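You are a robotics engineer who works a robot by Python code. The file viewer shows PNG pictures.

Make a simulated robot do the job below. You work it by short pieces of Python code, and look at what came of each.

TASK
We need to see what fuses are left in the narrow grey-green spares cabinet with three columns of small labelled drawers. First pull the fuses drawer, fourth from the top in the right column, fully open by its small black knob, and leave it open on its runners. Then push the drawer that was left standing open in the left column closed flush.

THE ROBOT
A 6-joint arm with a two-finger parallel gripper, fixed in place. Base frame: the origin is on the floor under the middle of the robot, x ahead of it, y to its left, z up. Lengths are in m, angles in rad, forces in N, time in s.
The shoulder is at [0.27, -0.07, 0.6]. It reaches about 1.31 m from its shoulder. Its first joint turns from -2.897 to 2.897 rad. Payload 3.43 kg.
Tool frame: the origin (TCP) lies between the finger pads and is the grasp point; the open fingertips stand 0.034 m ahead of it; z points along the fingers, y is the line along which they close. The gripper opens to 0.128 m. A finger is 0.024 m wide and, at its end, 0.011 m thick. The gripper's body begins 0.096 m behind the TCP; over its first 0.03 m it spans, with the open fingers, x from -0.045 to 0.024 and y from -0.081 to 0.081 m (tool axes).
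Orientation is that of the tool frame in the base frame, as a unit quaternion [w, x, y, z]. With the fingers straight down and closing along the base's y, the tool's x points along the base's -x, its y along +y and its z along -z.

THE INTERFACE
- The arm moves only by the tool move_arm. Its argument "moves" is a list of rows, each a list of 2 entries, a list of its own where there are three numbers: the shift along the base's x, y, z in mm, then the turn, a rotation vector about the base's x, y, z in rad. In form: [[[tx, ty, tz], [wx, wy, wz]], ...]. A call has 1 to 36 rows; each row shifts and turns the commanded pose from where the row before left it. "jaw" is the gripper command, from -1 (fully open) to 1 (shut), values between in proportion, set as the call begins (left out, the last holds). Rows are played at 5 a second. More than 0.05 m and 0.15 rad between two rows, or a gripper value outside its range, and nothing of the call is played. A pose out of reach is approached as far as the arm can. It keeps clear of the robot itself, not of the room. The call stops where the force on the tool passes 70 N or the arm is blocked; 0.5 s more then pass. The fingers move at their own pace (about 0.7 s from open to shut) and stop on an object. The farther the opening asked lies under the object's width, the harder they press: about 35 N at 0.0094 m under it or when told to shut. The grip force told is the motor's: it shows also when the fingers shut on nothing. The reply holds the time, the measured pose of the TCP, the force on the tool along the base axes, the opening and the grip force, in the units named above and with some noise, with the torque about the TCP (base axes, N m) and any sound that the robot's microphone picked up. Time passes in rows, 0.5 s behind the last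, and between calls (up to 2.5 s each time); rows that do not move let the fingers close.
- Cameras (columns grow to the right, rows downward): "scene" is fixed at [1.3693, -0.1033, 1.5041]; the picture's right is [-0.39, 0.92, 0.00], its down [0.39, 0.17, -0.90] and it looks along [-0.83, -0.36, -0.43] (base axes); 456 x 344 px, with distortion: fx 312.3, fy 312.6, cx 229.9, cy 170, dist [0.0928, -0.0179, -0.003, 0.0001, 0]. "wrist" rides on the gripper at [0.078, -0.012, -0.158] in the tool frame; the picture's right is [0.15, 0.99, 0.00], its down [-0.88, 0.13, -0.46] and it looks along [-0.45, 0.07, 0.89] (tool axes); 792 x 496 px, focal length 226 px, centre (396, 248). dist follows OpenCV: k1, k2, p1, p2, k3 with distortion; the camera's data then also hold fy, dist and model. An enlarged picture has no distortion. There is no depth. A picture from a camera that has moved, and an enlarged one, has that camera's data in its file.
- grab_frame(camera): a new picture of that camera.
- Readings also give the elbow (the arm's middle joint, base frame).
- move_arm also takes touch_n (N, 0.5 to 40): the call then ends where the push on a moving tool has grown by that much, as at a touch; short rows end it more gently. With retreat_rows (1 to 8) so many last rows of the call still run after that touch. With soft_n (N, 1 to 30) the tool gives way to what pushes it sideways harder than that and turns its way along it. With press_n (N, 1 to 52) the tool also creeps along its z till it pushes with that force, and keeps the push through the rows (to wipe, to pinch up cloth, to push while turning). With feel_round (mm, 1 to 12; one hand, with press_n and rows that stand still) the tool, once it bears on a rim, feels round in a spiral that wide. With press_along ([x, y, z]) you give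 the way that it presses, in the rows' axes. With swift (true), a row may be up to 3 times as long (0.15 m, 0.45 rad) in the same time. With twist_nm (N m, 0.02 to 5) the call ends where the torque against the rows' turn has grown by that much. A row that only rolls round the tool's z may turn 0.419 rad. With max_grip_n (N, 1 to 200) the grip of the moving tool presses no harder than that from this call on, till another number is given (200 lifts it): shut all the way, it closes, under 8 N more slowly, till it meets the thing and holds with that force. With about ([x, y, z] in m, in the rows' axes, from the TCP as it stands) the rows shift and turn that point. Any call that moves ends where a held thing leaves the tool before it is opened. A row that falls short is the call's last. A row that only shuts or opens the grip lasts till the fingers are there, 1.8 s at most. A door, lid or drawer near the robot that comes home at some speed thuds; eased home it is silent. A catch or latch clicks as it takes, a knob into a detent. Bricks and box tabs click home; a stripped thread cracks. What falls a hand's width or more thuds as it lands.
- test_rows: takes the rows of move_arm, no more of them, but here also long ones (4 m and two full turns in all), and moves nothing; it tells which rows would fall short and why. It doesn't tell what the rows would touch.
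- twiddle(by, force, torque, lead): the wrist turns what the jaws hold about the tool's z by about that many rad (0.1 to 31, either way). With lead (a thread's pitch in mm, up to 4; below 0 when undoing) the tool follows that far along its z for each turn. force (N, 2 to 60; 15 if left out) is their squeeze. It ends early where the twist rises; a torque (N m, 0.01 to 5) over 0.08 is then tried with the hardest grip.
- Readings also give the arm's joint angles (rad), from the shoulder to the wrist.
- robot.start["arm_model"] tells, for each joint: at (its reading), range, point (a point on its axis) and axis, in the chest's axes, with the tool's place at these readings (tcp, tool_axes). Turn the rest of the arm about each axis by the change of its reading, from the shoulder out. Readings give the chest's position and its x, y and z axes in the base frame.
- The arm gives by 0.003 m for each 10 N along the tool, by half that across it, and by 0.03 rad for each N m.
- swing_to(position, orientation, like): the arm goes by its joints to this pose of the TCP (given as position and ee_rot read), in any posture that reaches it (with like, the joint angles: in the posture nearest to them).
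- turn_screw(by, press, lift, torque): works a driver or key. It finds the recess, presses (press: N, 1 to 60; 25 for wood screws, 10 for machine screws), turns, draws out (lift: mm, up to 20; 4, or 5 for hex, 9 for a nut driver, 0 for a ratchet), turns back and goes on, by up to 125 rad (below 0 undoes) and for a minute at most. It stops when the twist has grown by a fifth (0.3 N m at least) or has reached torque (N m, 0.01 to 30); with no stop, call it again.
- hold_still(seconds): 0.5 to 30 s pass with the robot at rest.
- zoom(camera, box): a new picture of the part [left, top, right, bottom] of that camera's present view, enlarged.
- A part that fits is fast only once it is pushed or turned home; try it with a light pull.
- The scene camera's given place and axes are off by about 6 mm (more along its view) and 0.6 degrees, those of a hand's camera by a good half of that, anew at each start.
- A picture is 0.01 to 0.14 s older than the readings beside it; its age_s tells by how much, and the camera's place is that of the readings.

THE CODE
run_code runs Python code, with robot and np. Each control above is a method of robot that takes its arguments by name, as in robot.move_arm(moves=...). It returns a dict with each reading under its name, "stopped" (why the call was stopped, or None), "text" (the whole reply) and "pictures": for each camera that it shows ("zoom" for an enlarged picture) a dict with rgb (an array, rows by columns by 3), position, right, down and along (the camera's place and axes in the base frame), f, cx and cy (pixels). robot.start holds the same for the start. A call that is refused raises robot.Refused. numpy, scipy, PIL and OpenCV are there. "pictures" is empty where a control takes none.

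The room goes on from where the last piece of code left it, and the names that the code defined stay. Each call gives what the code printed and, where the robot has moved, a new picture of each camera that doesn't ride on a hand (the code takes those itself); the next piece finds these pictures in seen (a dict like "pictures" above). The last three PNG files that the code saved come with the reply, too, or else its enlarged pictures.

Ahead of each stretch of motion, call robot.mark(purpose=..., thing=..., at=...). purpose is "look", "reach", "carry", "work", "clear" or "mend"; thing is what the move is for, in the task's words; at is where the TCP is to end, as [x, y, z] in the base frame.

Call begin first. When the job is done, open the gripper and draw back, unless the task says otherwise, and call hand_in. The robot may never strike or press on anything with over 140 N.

Request:
begin()

```text
The code runs in /workdir/runs/start0.
time_s: 0.0
position: [0.8194, -0.1233, 0.9266]
ee_rot: [-0.001, 0.0, 1.0, 0.0]
wrist_force: [-0.1, -0.4, -0.1]
ft_torque: [0.02, 0.0, 0.01]
width: 0.1281
gripper_force: 0.0
joint angles: [0.096, 0.028, 0.0, 1.616, 0.0, 1.497, -0.096]
elbow: [0.3297, -0.0769, 1.1721]
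chest position: [0.2714, -0.0003, 0.5982]
chest axes: [[1.0, 0.0, -0.0016], [0.0, 1.0, 0.0008], [0.0016, -0.0008, 1.0]]
at 0 s; pictures: scene
```

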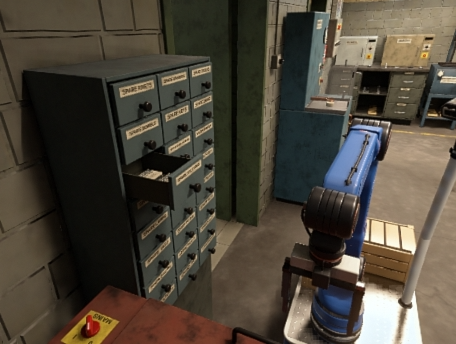

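```python
import json
from PIL import Image
for k,v in robot.start.items():
    if k!='pictures': print(k, v)
print(robot.start['pictures'].keys())
s=robot.grab_frame(camera='scene')
p=s['pictures']['scene']
print({k:v for k,v in p.items() if k!='rgb'})
S0=p
Image.fromarray(p['rgb']).resize((1368,1032),Image.LANCZOS).save('s.png')
w=robot.grab_frame(camera='wrist')
W0=w['pictures']['wrist']
print({k:v for k,v in W0.items() if k!='rgb'})
Image.fromarray(W0['rgb']).save('w.png')
z=robot.zoom(camera='scene',box=[100,50,240,190])
Z0=z['pictures']['zoom']
print({k:v for k,v in Z0.items() if k!='rgb'},Z0['rgb'].shape)
Image.fromarray(Z0['rgb']).save('z.png')
```

```text
stopped None
text time_s: 0.0
position: [0.8194, -0.1233, 0.9266]
ee_rot: [-0.001, 0.0, 1.0, 0.0]
wrist_force: [-0.1, -0.4, -0.1]
ft_torque: [0.02, 0.0, 0.01]
width: 0.1281
gripper_force: 0.0
joint angles: [0.096, 0.028, 0.0, 1.616, 0.0, 1.497, -0.096]
elbow: [0.3297, -0.0769, 1.1721]
chest position: [0.2714, -0.0003, 0.5982]
chest axes: [[1.0, 0.0, -0.0016], [0.0, 1.0, 0.0008], [0.0016, -0.0008, 1.0]]
time_s 0.0
position [0.8194, -0.1233, 0.9266]
ee_rot [-0.001, 0.0, 1.0, 0.0]
wrist_force [-0.1, -0.4, -0.1]
ft_torque [0.02, 0.0, 0.01]
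width 0.1281
gripper_force 0.0
joint angles [0.096, 0.028, 0.0, 1.616, 0.0, 1.497, -0.096]
elbow [0.3297, -0.0769, 1.1721]
chest position [0.2714, -0.0003, 0.5982]
chest axes [[1.0, 0.0, -0.0016], [0.0, 1.0, 0.0008], [0.0016, -0.0008, 1.0]]
arm_model {'at': [0.09564, 0.02862, 0.0, 1.61565, 0.0, 1.49679, -0.09564], 'range': [[-2.86234, 2.86234], [-1.46608, 2.05949], [0.0, 0.0], [0.03491, 2.56563], [-2.86234, 2.86234], [-2.00713, 2.00713], [-3.00197, 3.00197]], 'point': [[-0.0007, -0.0696, -0.1633], [-0.0009, -0.0695, 0.0017], [0.0037, -0.0698, 0.1733], [0.0591, -0.0749, 0.5727], [0.2172, -0.09, 0.6063], [0.5464, -0.1216, 0.5825], [0.5466, -0.1217, 0.5125]], 'axis': [[0.0016, -0.0008, -1.0], [0.0955, 0.9954, -0.0007], [0.0, 0.0, 0.0], [0.0955, 0.9954, -0.0007], [0.9929, -0.0953, -0.0717], [0.0955, 0.9954, -0.0007], [0.0022, -0.0009, -1.0]], 'slides': [False, False, False, False, False, False, False], 'tcp': [0.547, -0.1219, 0.3315], 'tool_axes': [[-1.0, 0.0001, -0.0022], [0.0001, 1.0, -0.0009], [0.0022, -0.0009, -1.0]]}
dict_keys(['scene', 'wrist'])
{'position': array([ 1.3693, -0.1033,  1.5041]), 'right': array([-0.3937,  0.9192,  0.    ]), 'down': array([ 0.3933,  0.1685, -0.9039]), 'along': array([-0.8308, -0.3559, -0.4278]), 'f': 312.3, 'cx': 229.9, 'cy': 170.0, 'fy': 312.6, 'dist': array([ 0.0928, -0.0179, -0.003 ,  0.0001,  0.    ]), 'model': 'radial', 'age_s': 0.025}
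{'position': array([ 0.7418, -0.136 ,  1.0846]), 'right': array([-1.456e-01,  9.893e-01, -6.000e-04]), 'down': array([0.881 , 0.1299, 0.4548]), 'along': array([ 0.4501,  0.0657, -0.8905]), 'f': 226.3, 'cx': 396.0, 'cy': 248.0, 'age_s': 0.038}
{'position': array([ 1.3693, -0.1033,  1.5041]), 'right': array([-0.3937,  0.9192,  0.    ]), 'down': array([ 0.3933,  0.1685, -0.9039]), 'along': array([-0.8308, -0.3559, -0.4278]), 'f': 785.2, 'cx': 376.1, 'cy': 296.5, 'age_s': 0.025} (347, 456, 3)
at 0 s; pictures: s.png, w.png, z.png
```

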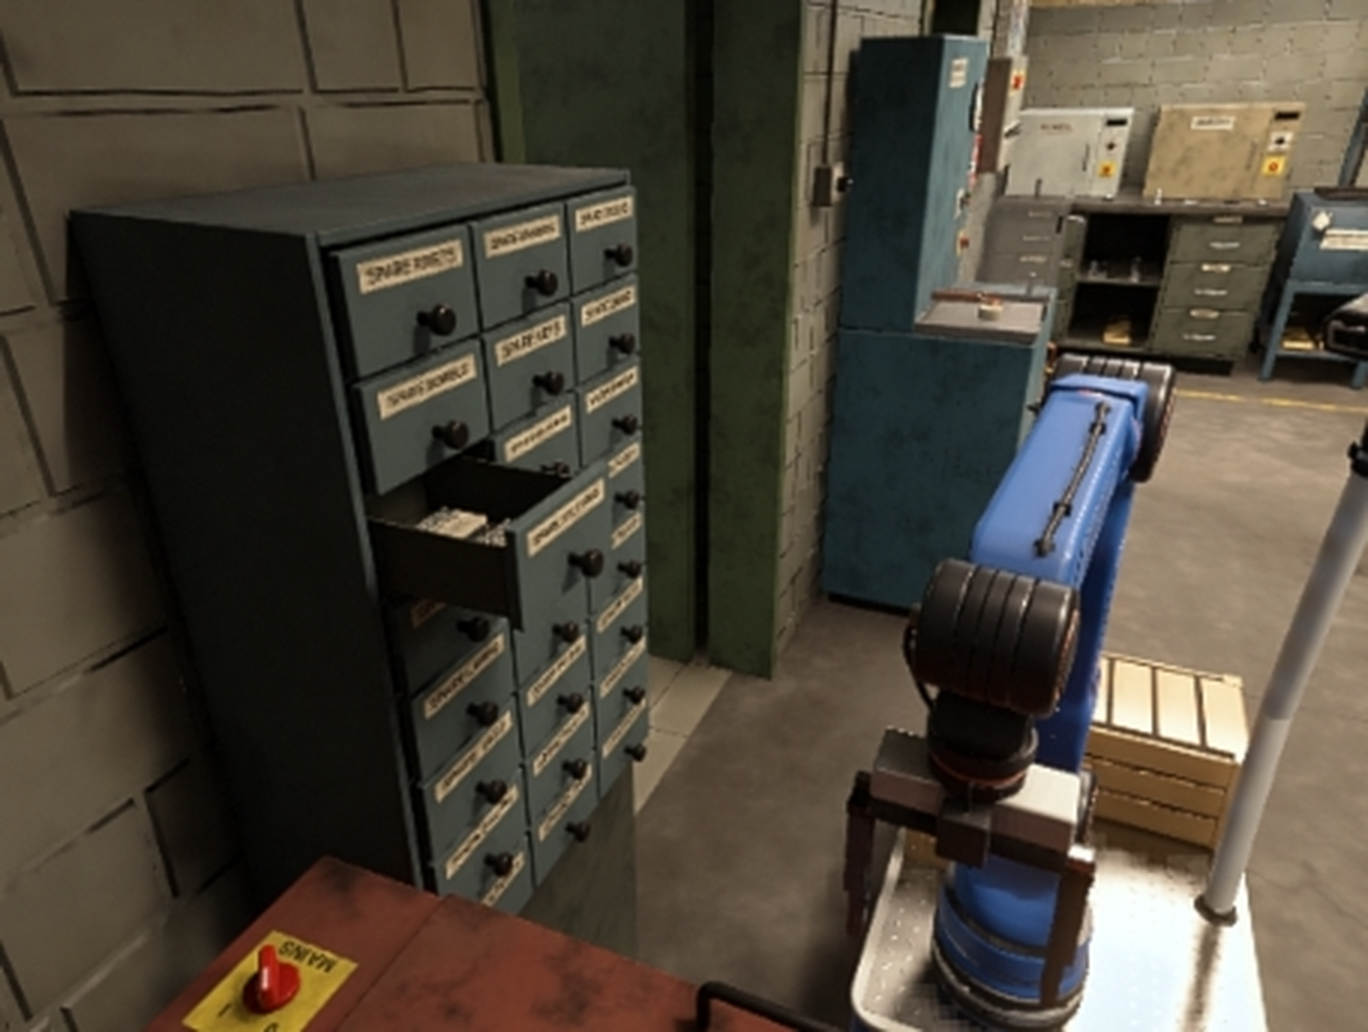

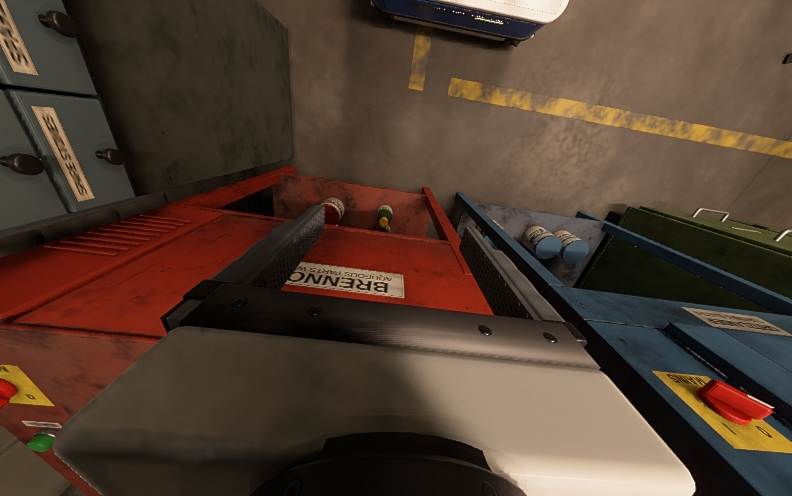

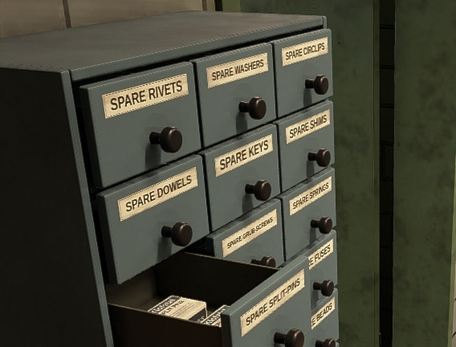

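```python
def zoom(cam,box,name=None,scale=2):
    z=robot.zoom(camera=cam,box=box)['pictures']['zoom']
    if name:
        im=Image.fromarray(z['rgb']); im=im.resize((im.width*scale,im.height*scale),Image.LANCZOS); im.save(name)
    print({k:v for k,v in z.items() if k!='rgb'},z['rgb'].shape)
    return z
ZA=zoom('scene',[100,50,220,140],'za.png',3)
ZB=zoom('scene',[110,130,230,220],'zb.png',3)
ZC=zoom('scene',[115,210,235,300],'zc.png',3)
```

```text
{'position': array([ 1.3693, -0.1033,  1.5041]), 'right': array([-0.3937,  0.9192,  0.    ]), 'down': array([ 0.3933,  0.1685, -0.9039]), 'along': array([-0.8308, -0.3559, -0.4278]), 'f': 1206.3, 'cx': 493.7, 'cy': 457.7, 'age_s': 0.025} (347, 456, 3)
{'position': array([ 1.3693, -0.1033,  1.5041]), 'right': array([-0.3937,  0.9192,  0.    ]), 'down': array([ 0.3933,  0.1685, -0.9039]), 'along': array([-0.8308, -0.3559, -0.4278]), 'f': 1202.3, 'cx': 455.6, 'cy': 154.0, 'age_s': 0.025} (347, 456, 3)
{'position': array([ 1.3693, -0.1033,  1.5041]), 'right': array([-0.3937,  0.9192,  0.    ]), 'down': array([ 0.3933,  0.1685, -0.9039]), 'along': array([-0.8308, -0.3559, -0.4278]), 'f': 1200.7, 'cx': 436.3, 'cy': -149.6, 'age_s': 0.025} (347, 456, 3)
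at 0 s; pictures: za.png, zb.png, zc.png
```

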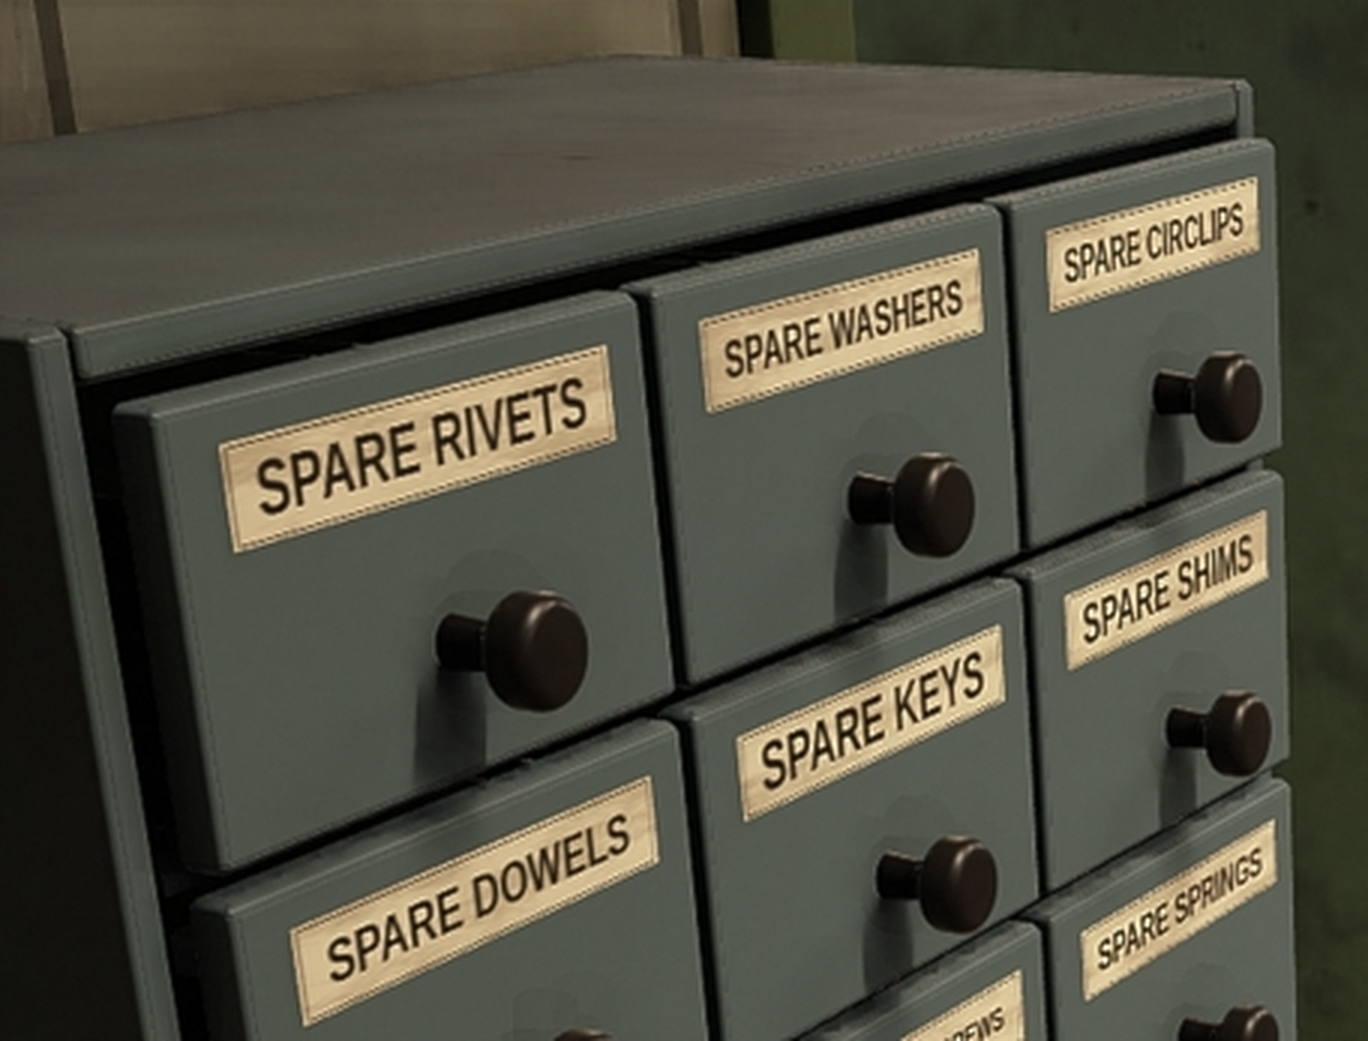

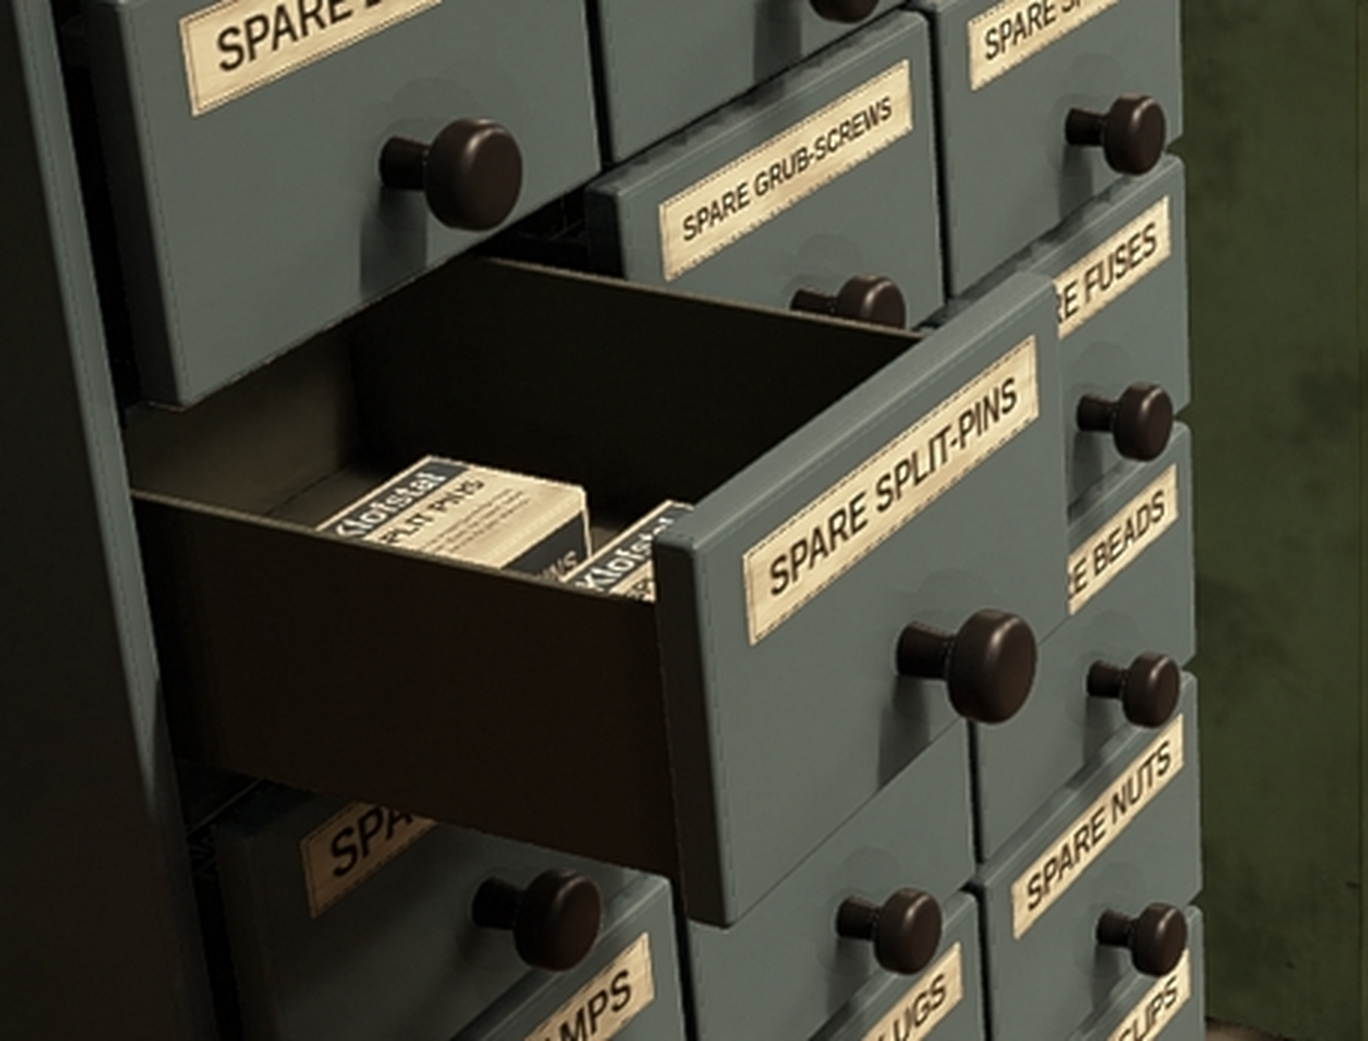

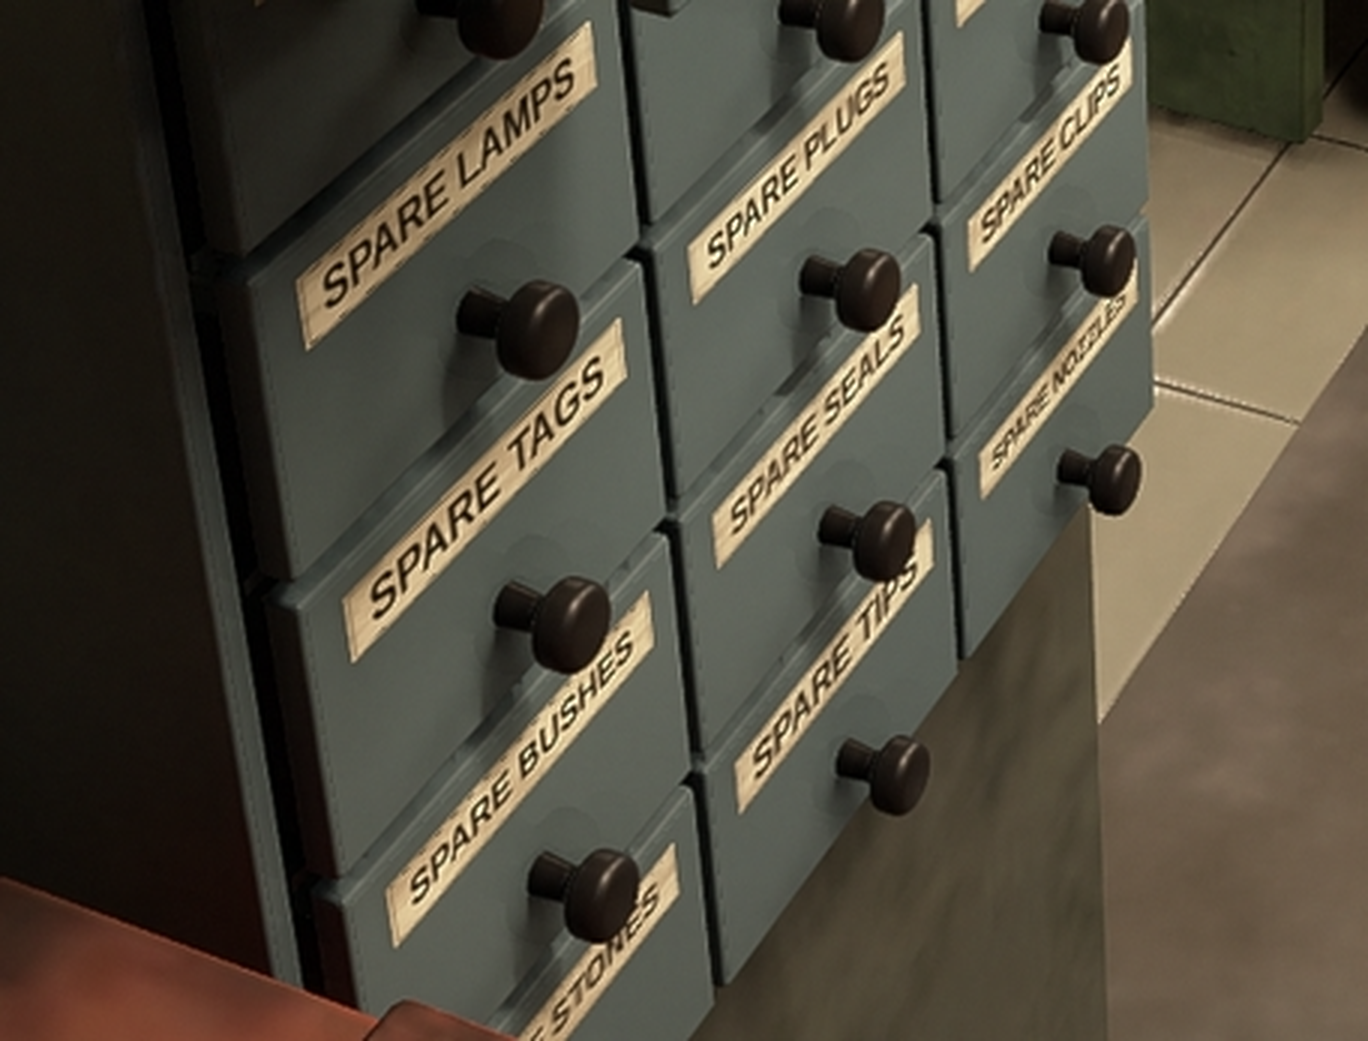

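```python
WA=zoom('wrist',[0,0,200,125],'wa.png',2)
WB=zoom('wrist',[0,100,200,225],'wb.png',2)
WC=zoom('wrist',[100,0,400,250],'wc.png',2)
```

```text
{'position': array([ 0.7418, -0.136 ,  1.0846]), 'right': array([-1.456e-01,  9.893e-01, -6.000e-04]), 'down': array([0.881 , 0.1299, 0.4548]), 'along': array([ 0.4501,  0.0657, -0.8905]), 'f': 896.1, 'cx': 1568.2, 'cy': 982.1, 'age_s': 0.038} (496, 792, 3)
{'position': array([ 0.7418, -0.136 ,  1.0846]), 'right': array([-1.456e-01,  9.893e-01, -6.000e-04]), 'down': array([0.881 , 0.1299, 0.4548]), 'along': array([ 0.4501,  0.0657, -0.8905]), 'f': 896.1, 'cx': 1568.2, 'cy': 586.6, 'age_s': 0.038} (496, 792, 3)
{'position': array([ 0.7418, -0.136 ,  1.0846]), 'right': array([-1.456e-01,  9.893e-01, -6.000e-04]), 'down': array([0.881 , 0.1299, 0.4548]), 'along': array([ 0.4501,  0.0657, -0.8905]), 'f': 449.0, 'cx': 685.7, 'cy': 492.0, 'age_s': 0.038} (496, 792, 3)
at 0 s; pictures: wa.png, wb.png, wc.png
```

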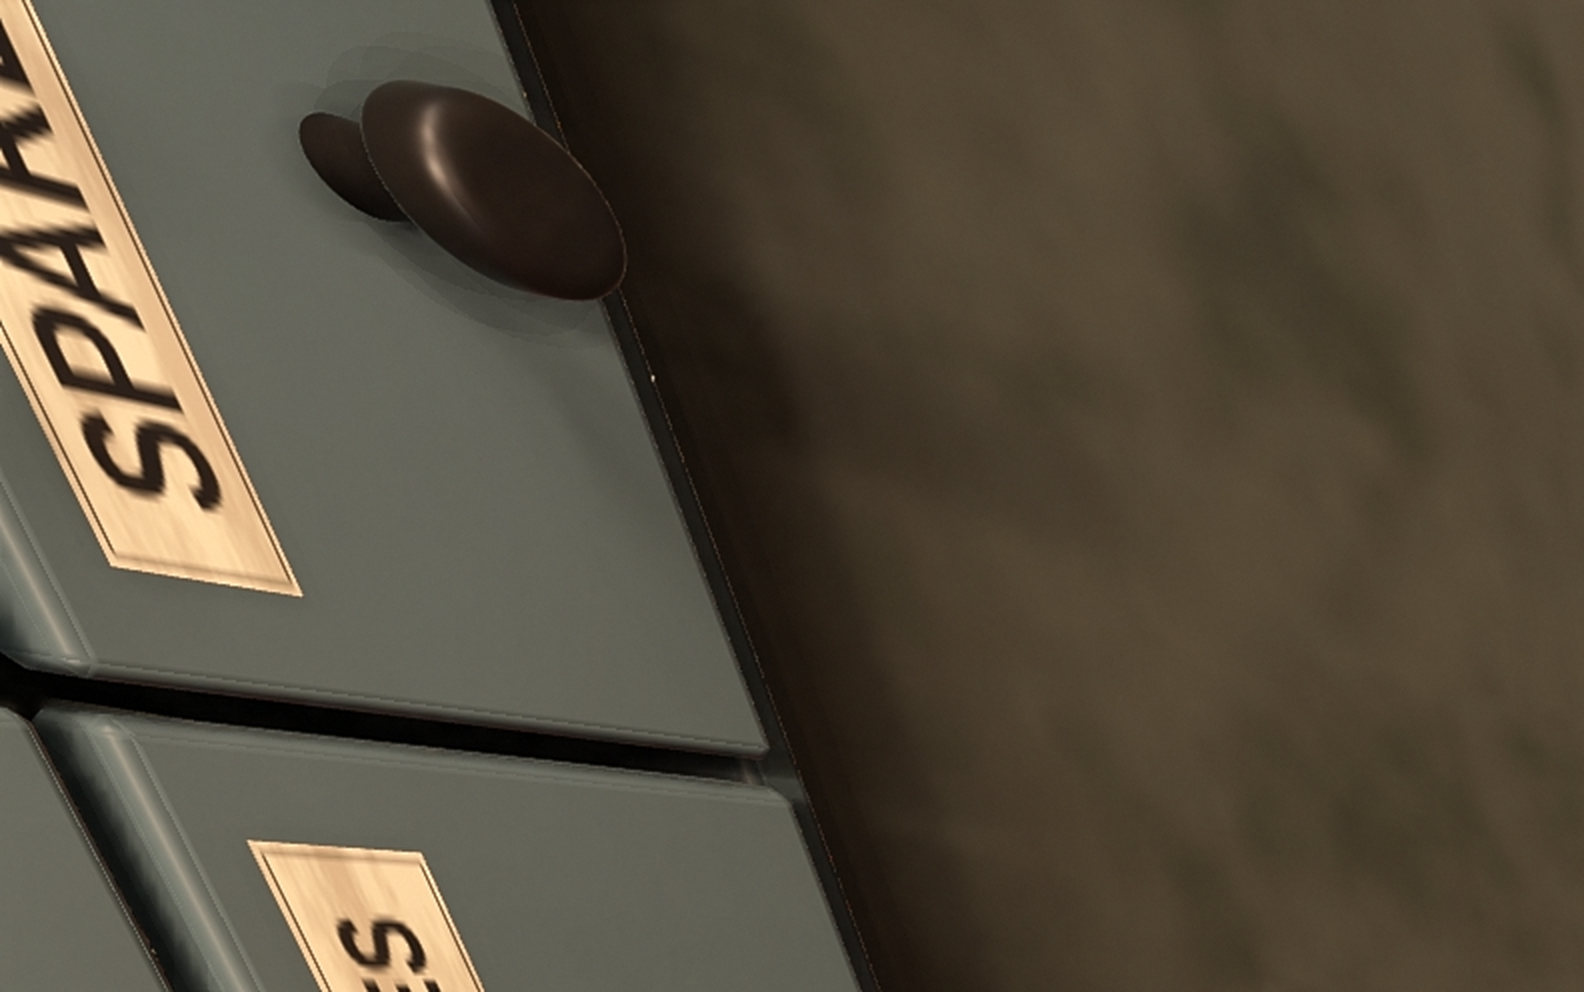

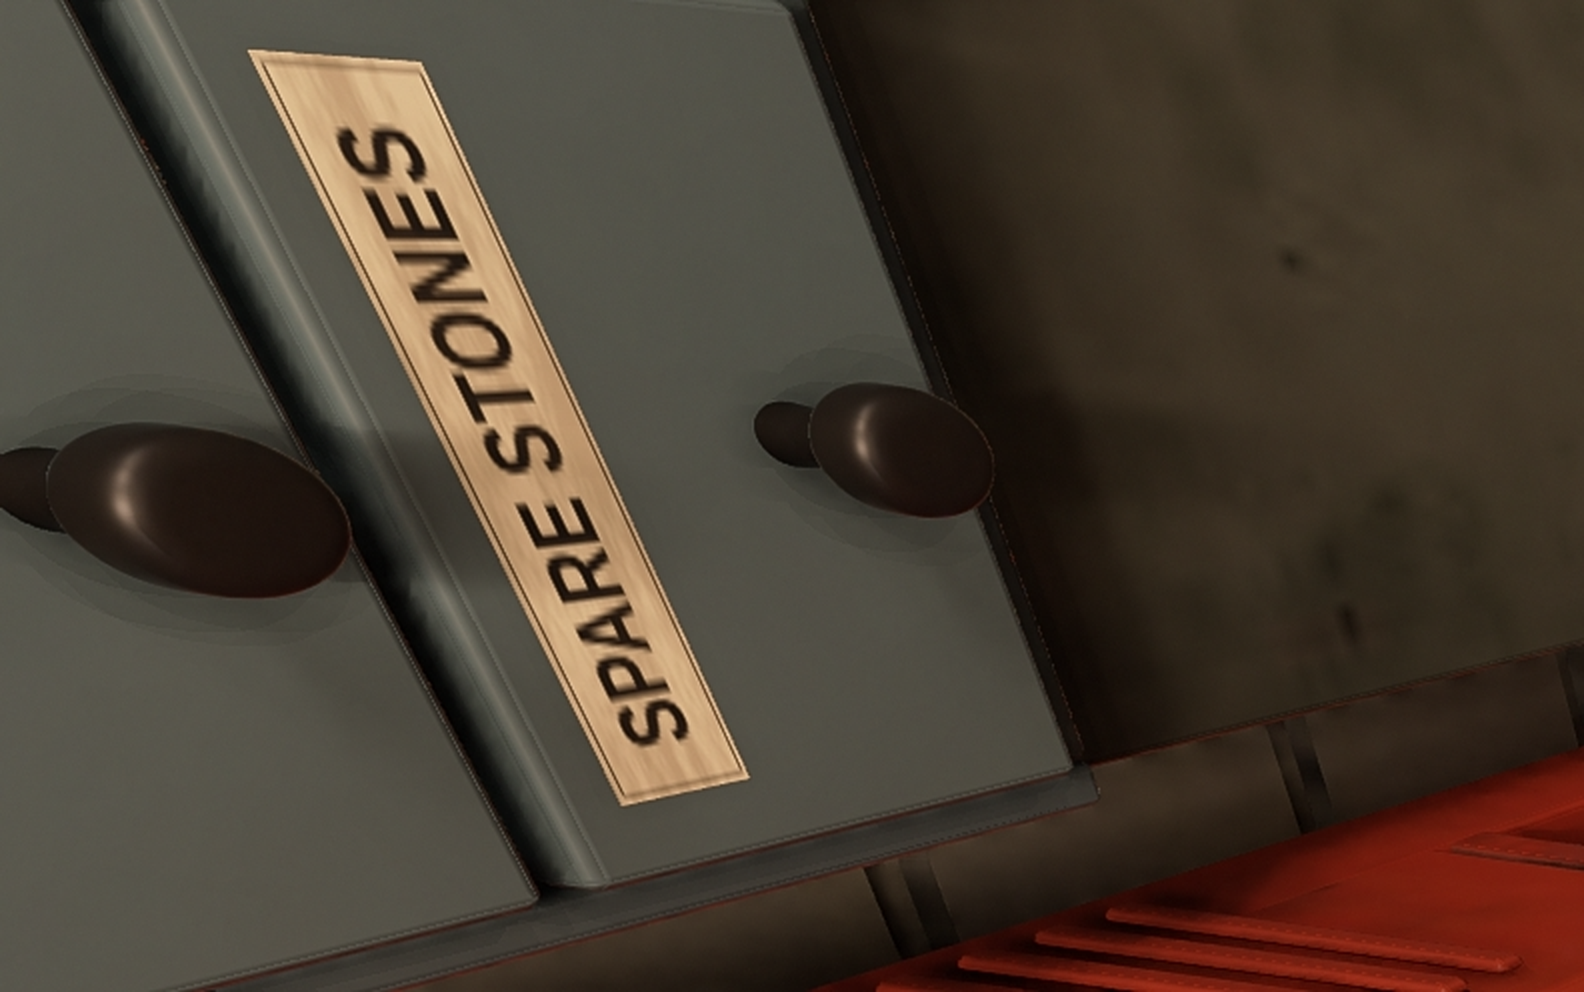

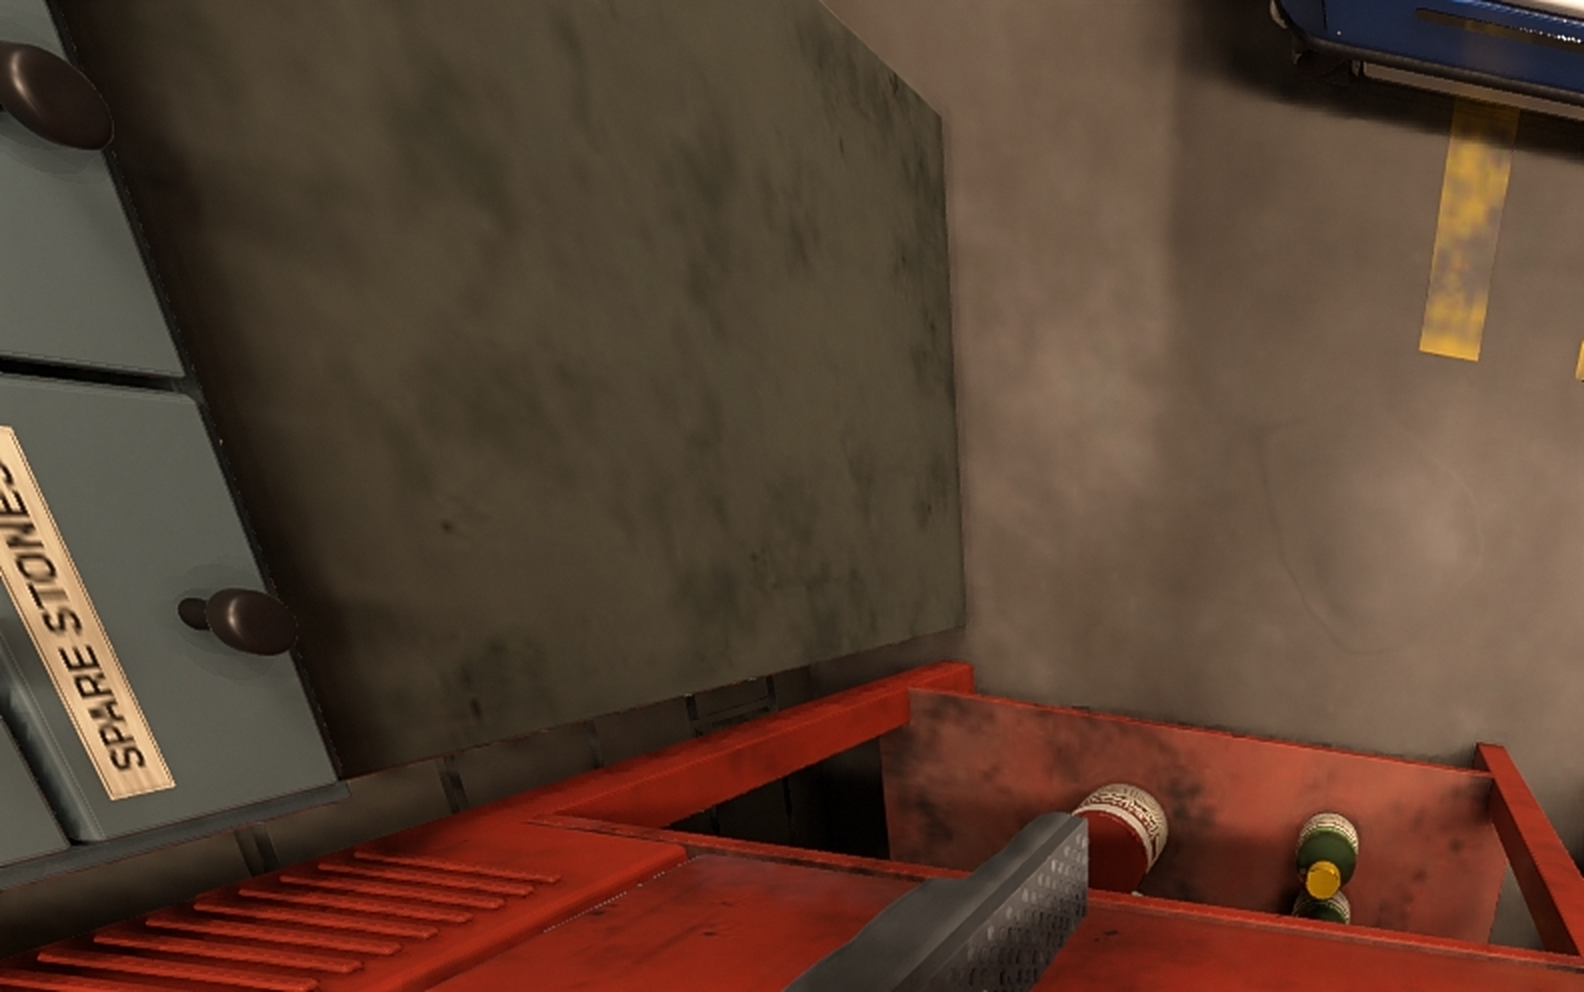

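```python
from scipy.optimize import least_squares
from scipy.spatial.transform import Rotation as Rot
def proj(c,P,dp=np.zeros(3),dr=np.zeros(3)):
    M=np.array([c['right'],c['down'],c['along']])@Rot.from_rotvec(dr).as_matrix().T
    q=(np.atleast_2d(P)-c['position']-dp)@M.T
    return np.squeeze(np.stack([c['cx']+c['f']*q[:,0]/q[:,2],c['cy']+c['f']*q[:,1]/q[:,2]],1))
def ray(c,u,v):
    d=c['right']*(u-c['cx'])/c['f']+c['down']*(v-c['cy'])/c['f']+c['along']
    return d/np.linalg.norm(d)
obs=[(ZA,3,0,0,536,650),(ZA,3,1,0,934,505),(ZA,3,2,0,1228,397),(ZA,3,1,1,958,884),(ZA,3,2,1,1239,733),
(ZB,3,0,1,474,174),(ZB,3,2,2,1134,134),(ZB,3,2,3,1143,421),(ZB,3,2,4,1150,690),(ZB,3,2,5,1157,939),(ZB,3,1,4,907,931),(ZB,3,0,3,558,920),
(ZC,3,0,4,537,330),(ZC,3,0,5,571,624),(ZC,3,0,6,602,895),(ZC,3,1,5,866,290),(ZC,3,1,6,883,541),(ZC,3,1,7,899,775),(ZC,3,2,6,1108,260),(ZC,3,2,7,1115,479),
(WA,2,1,7,493,190),(WB,2,0,7,902,449),(WB,2,0,6,199,510)]
def knob(x,i,j,out=0):
    u=np.array([-np.cos(x[3]),-np.sin(x[3]),0]); n=np.array([-np.sin(x[3]),np.cos(x[3]),0])
    return x[:3]+u*x[4]*i+np.array([0,0,-x[5]*j])+n*out
def res(x):
    r=[]
    for c,s,i,j,u,v in obs:
        sc=c['position'][0]>1.3
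        dp,dr=(x[7:10],x[10:13]) if sc else (x[13:16],x[16:19])
        r+=list((proj(c,knob(x,i,j),dp,dr)-np.array([u,v])/s)/(0.7 if sc else 3))
    r+=list((proj(ZB,knob(x,0,2,x[6]),x[7:10],x[10:13])-np.array([991,666])/3)/0.7)
    r+=list(x[7:10]/0.005)+list(x[10:13]/0.007)+list(x[13:16]/0.003)+list(x[16:19]/0.004)
    return np.array(r)
x0=np.r_[0.7,-0.6,1.3,0,0.15,0.1,0.12,np.zeros(12)]
f=least_squares(res,x0); X=f.x
print(X.round(4)); print(f.fun.round(1))
C=np.linalg.inv(f.jac.T@f.jac); print(np.sqrt(np.diag(C)).round(4))
print('fuses',knob(X,2,3),'open',knob(X,0,2,X[6]),knob(X,0,2))
```

```text
[ 8.296e-01 -5.246e-01  1.341e+00 -2.400e-03  1.408e-01  8.550e-02
  1.103e-01 -0.000e+00 -1.000e-04  0.000e+00 -1.900e-03  2.600e-03
  1.000e-04  0.000e+00  0.000e+00 -0.000e+00 -0.000e+00 -0.000e+00
  0.000e+00]
[ 0.1  0.2 -0.1 -0.1  0.1 -0.1  0.1 -0.1 -0.4 -0.1 -0.1  0.3 -0.  -0.1
 -0.2  0.2  0.3 -0.4  0.5  0.   0.2 -0.1 -0.1 -0.3  0.2 -0.  -0.2  0.2
 -0.4 -0.   0.7 -0.   0.3 -0.  -0.1 -0.3 -0.3  0.4 -0.5  0.2  0.  -0.
 -0.1  0.1  0.  -0.  -0.   0.1 -0.  -0.   0.  -0.3  0.4  0.   0.   0.
 -0.  -0.  -0.   0. ]
[0.0032 0.0051 0.0031 0.0052 0.0013 0.0007 0.0011 0.0045 0.0036 0.0039
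 0.001  0.0013 0.005  0.0029 0.0027 0.0028 0.0038 0.0033 0.0037]
fuses [ 0.54813    -0.52388022  1.08463736] open [ 0.82991165 -0.41421805  1.17009559] [ 0.82964235 -0.52456723  1.17009559]
at 0 s; pictures: none, as the robot has not moved
```

```python
def cray(c,u,v):
    sc=c['position'][0]>1.3
    d=ray(c,u,v)
    if sc: return c['position']+X[7:10], Rot.from_rotvec(X[10:13]).apply(d)
    return c['position'],d
def hit(c,u,v,ax,val):
    o,d=cray(c,u,v); return o+d*(val-o[ax])/d[ax]
# stem base on the face
print('stem base rivets',hit(ZA,449/3,641/3,0,0.8296), 'front of head',hit(ZA,556/3,656/3,0,0.8296))
print('head dia',(712-590)/3/ZA['f']*np.dot(knob(X,0,0)-ZA['position'],ZA['along']))
ZD=zoom('scene',[15,55,135,145],'zd.png',3)
ZE=zoom('scene',[118,140,194,197],None)
im=(np.clip((ZE['rgb']/255.)**0.5,0,1)*255).astype(np.uint8); Image.fromarray(im).resize((1368,1041),Image.LANCZOS).save('ze.png')
ZF=zoom('scene',[180,140,240,185],'zf.png',3)
```

```text
stem base rivets [ 0.8296     -0.54437422  1.34090739] front of head [ 0.8296     -0.52031109  1.34041159]
head dia 0.02252108774882563
{'position': array([ 1.3693, -0.1033,  1.5041]), 'right': array([-0.3937,  0.9192,  0.    ]), 'down': array([ 0.3933,  0.1685, -0.9039]), 'along': array([-0.8308, -0.3559, -0.4278]), 'f': 1222.5, 'cx': 815.0, 'cy': 439.3, 'age_s': 0.025} (347, 456, 3)
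{'position': array([ 1.3693, -0.1033,  1.5041]), 'right': array([-0.3937,  0.9192,  0.    ]), 'down': array([ 0.3933,  0.1685, -0.9039]), 'along': array([-0.8308, -0.3559, -0.4278]), 'f': 1903.2, 'cx': 674.2, 'cy': 182.1, 'age_s': 0.025} (347, 456, 3)
{'position': array([ 1.3693, -0.1033,  1.5041]), 'right': array([-0.3937,  0.9192,  0.    ]), 'down': array([ 0.3933,  0.1685, -0.9039]), 'along': array([-0.8308, -0.3559, -0.4278]), 'f': 2379.0, 'cx': 378.9, 'cy': 230.3, 'age_s': 0.025} (347, 456, 3)
at 0 s; pictures: zd.png, ze.png, zf.png
```

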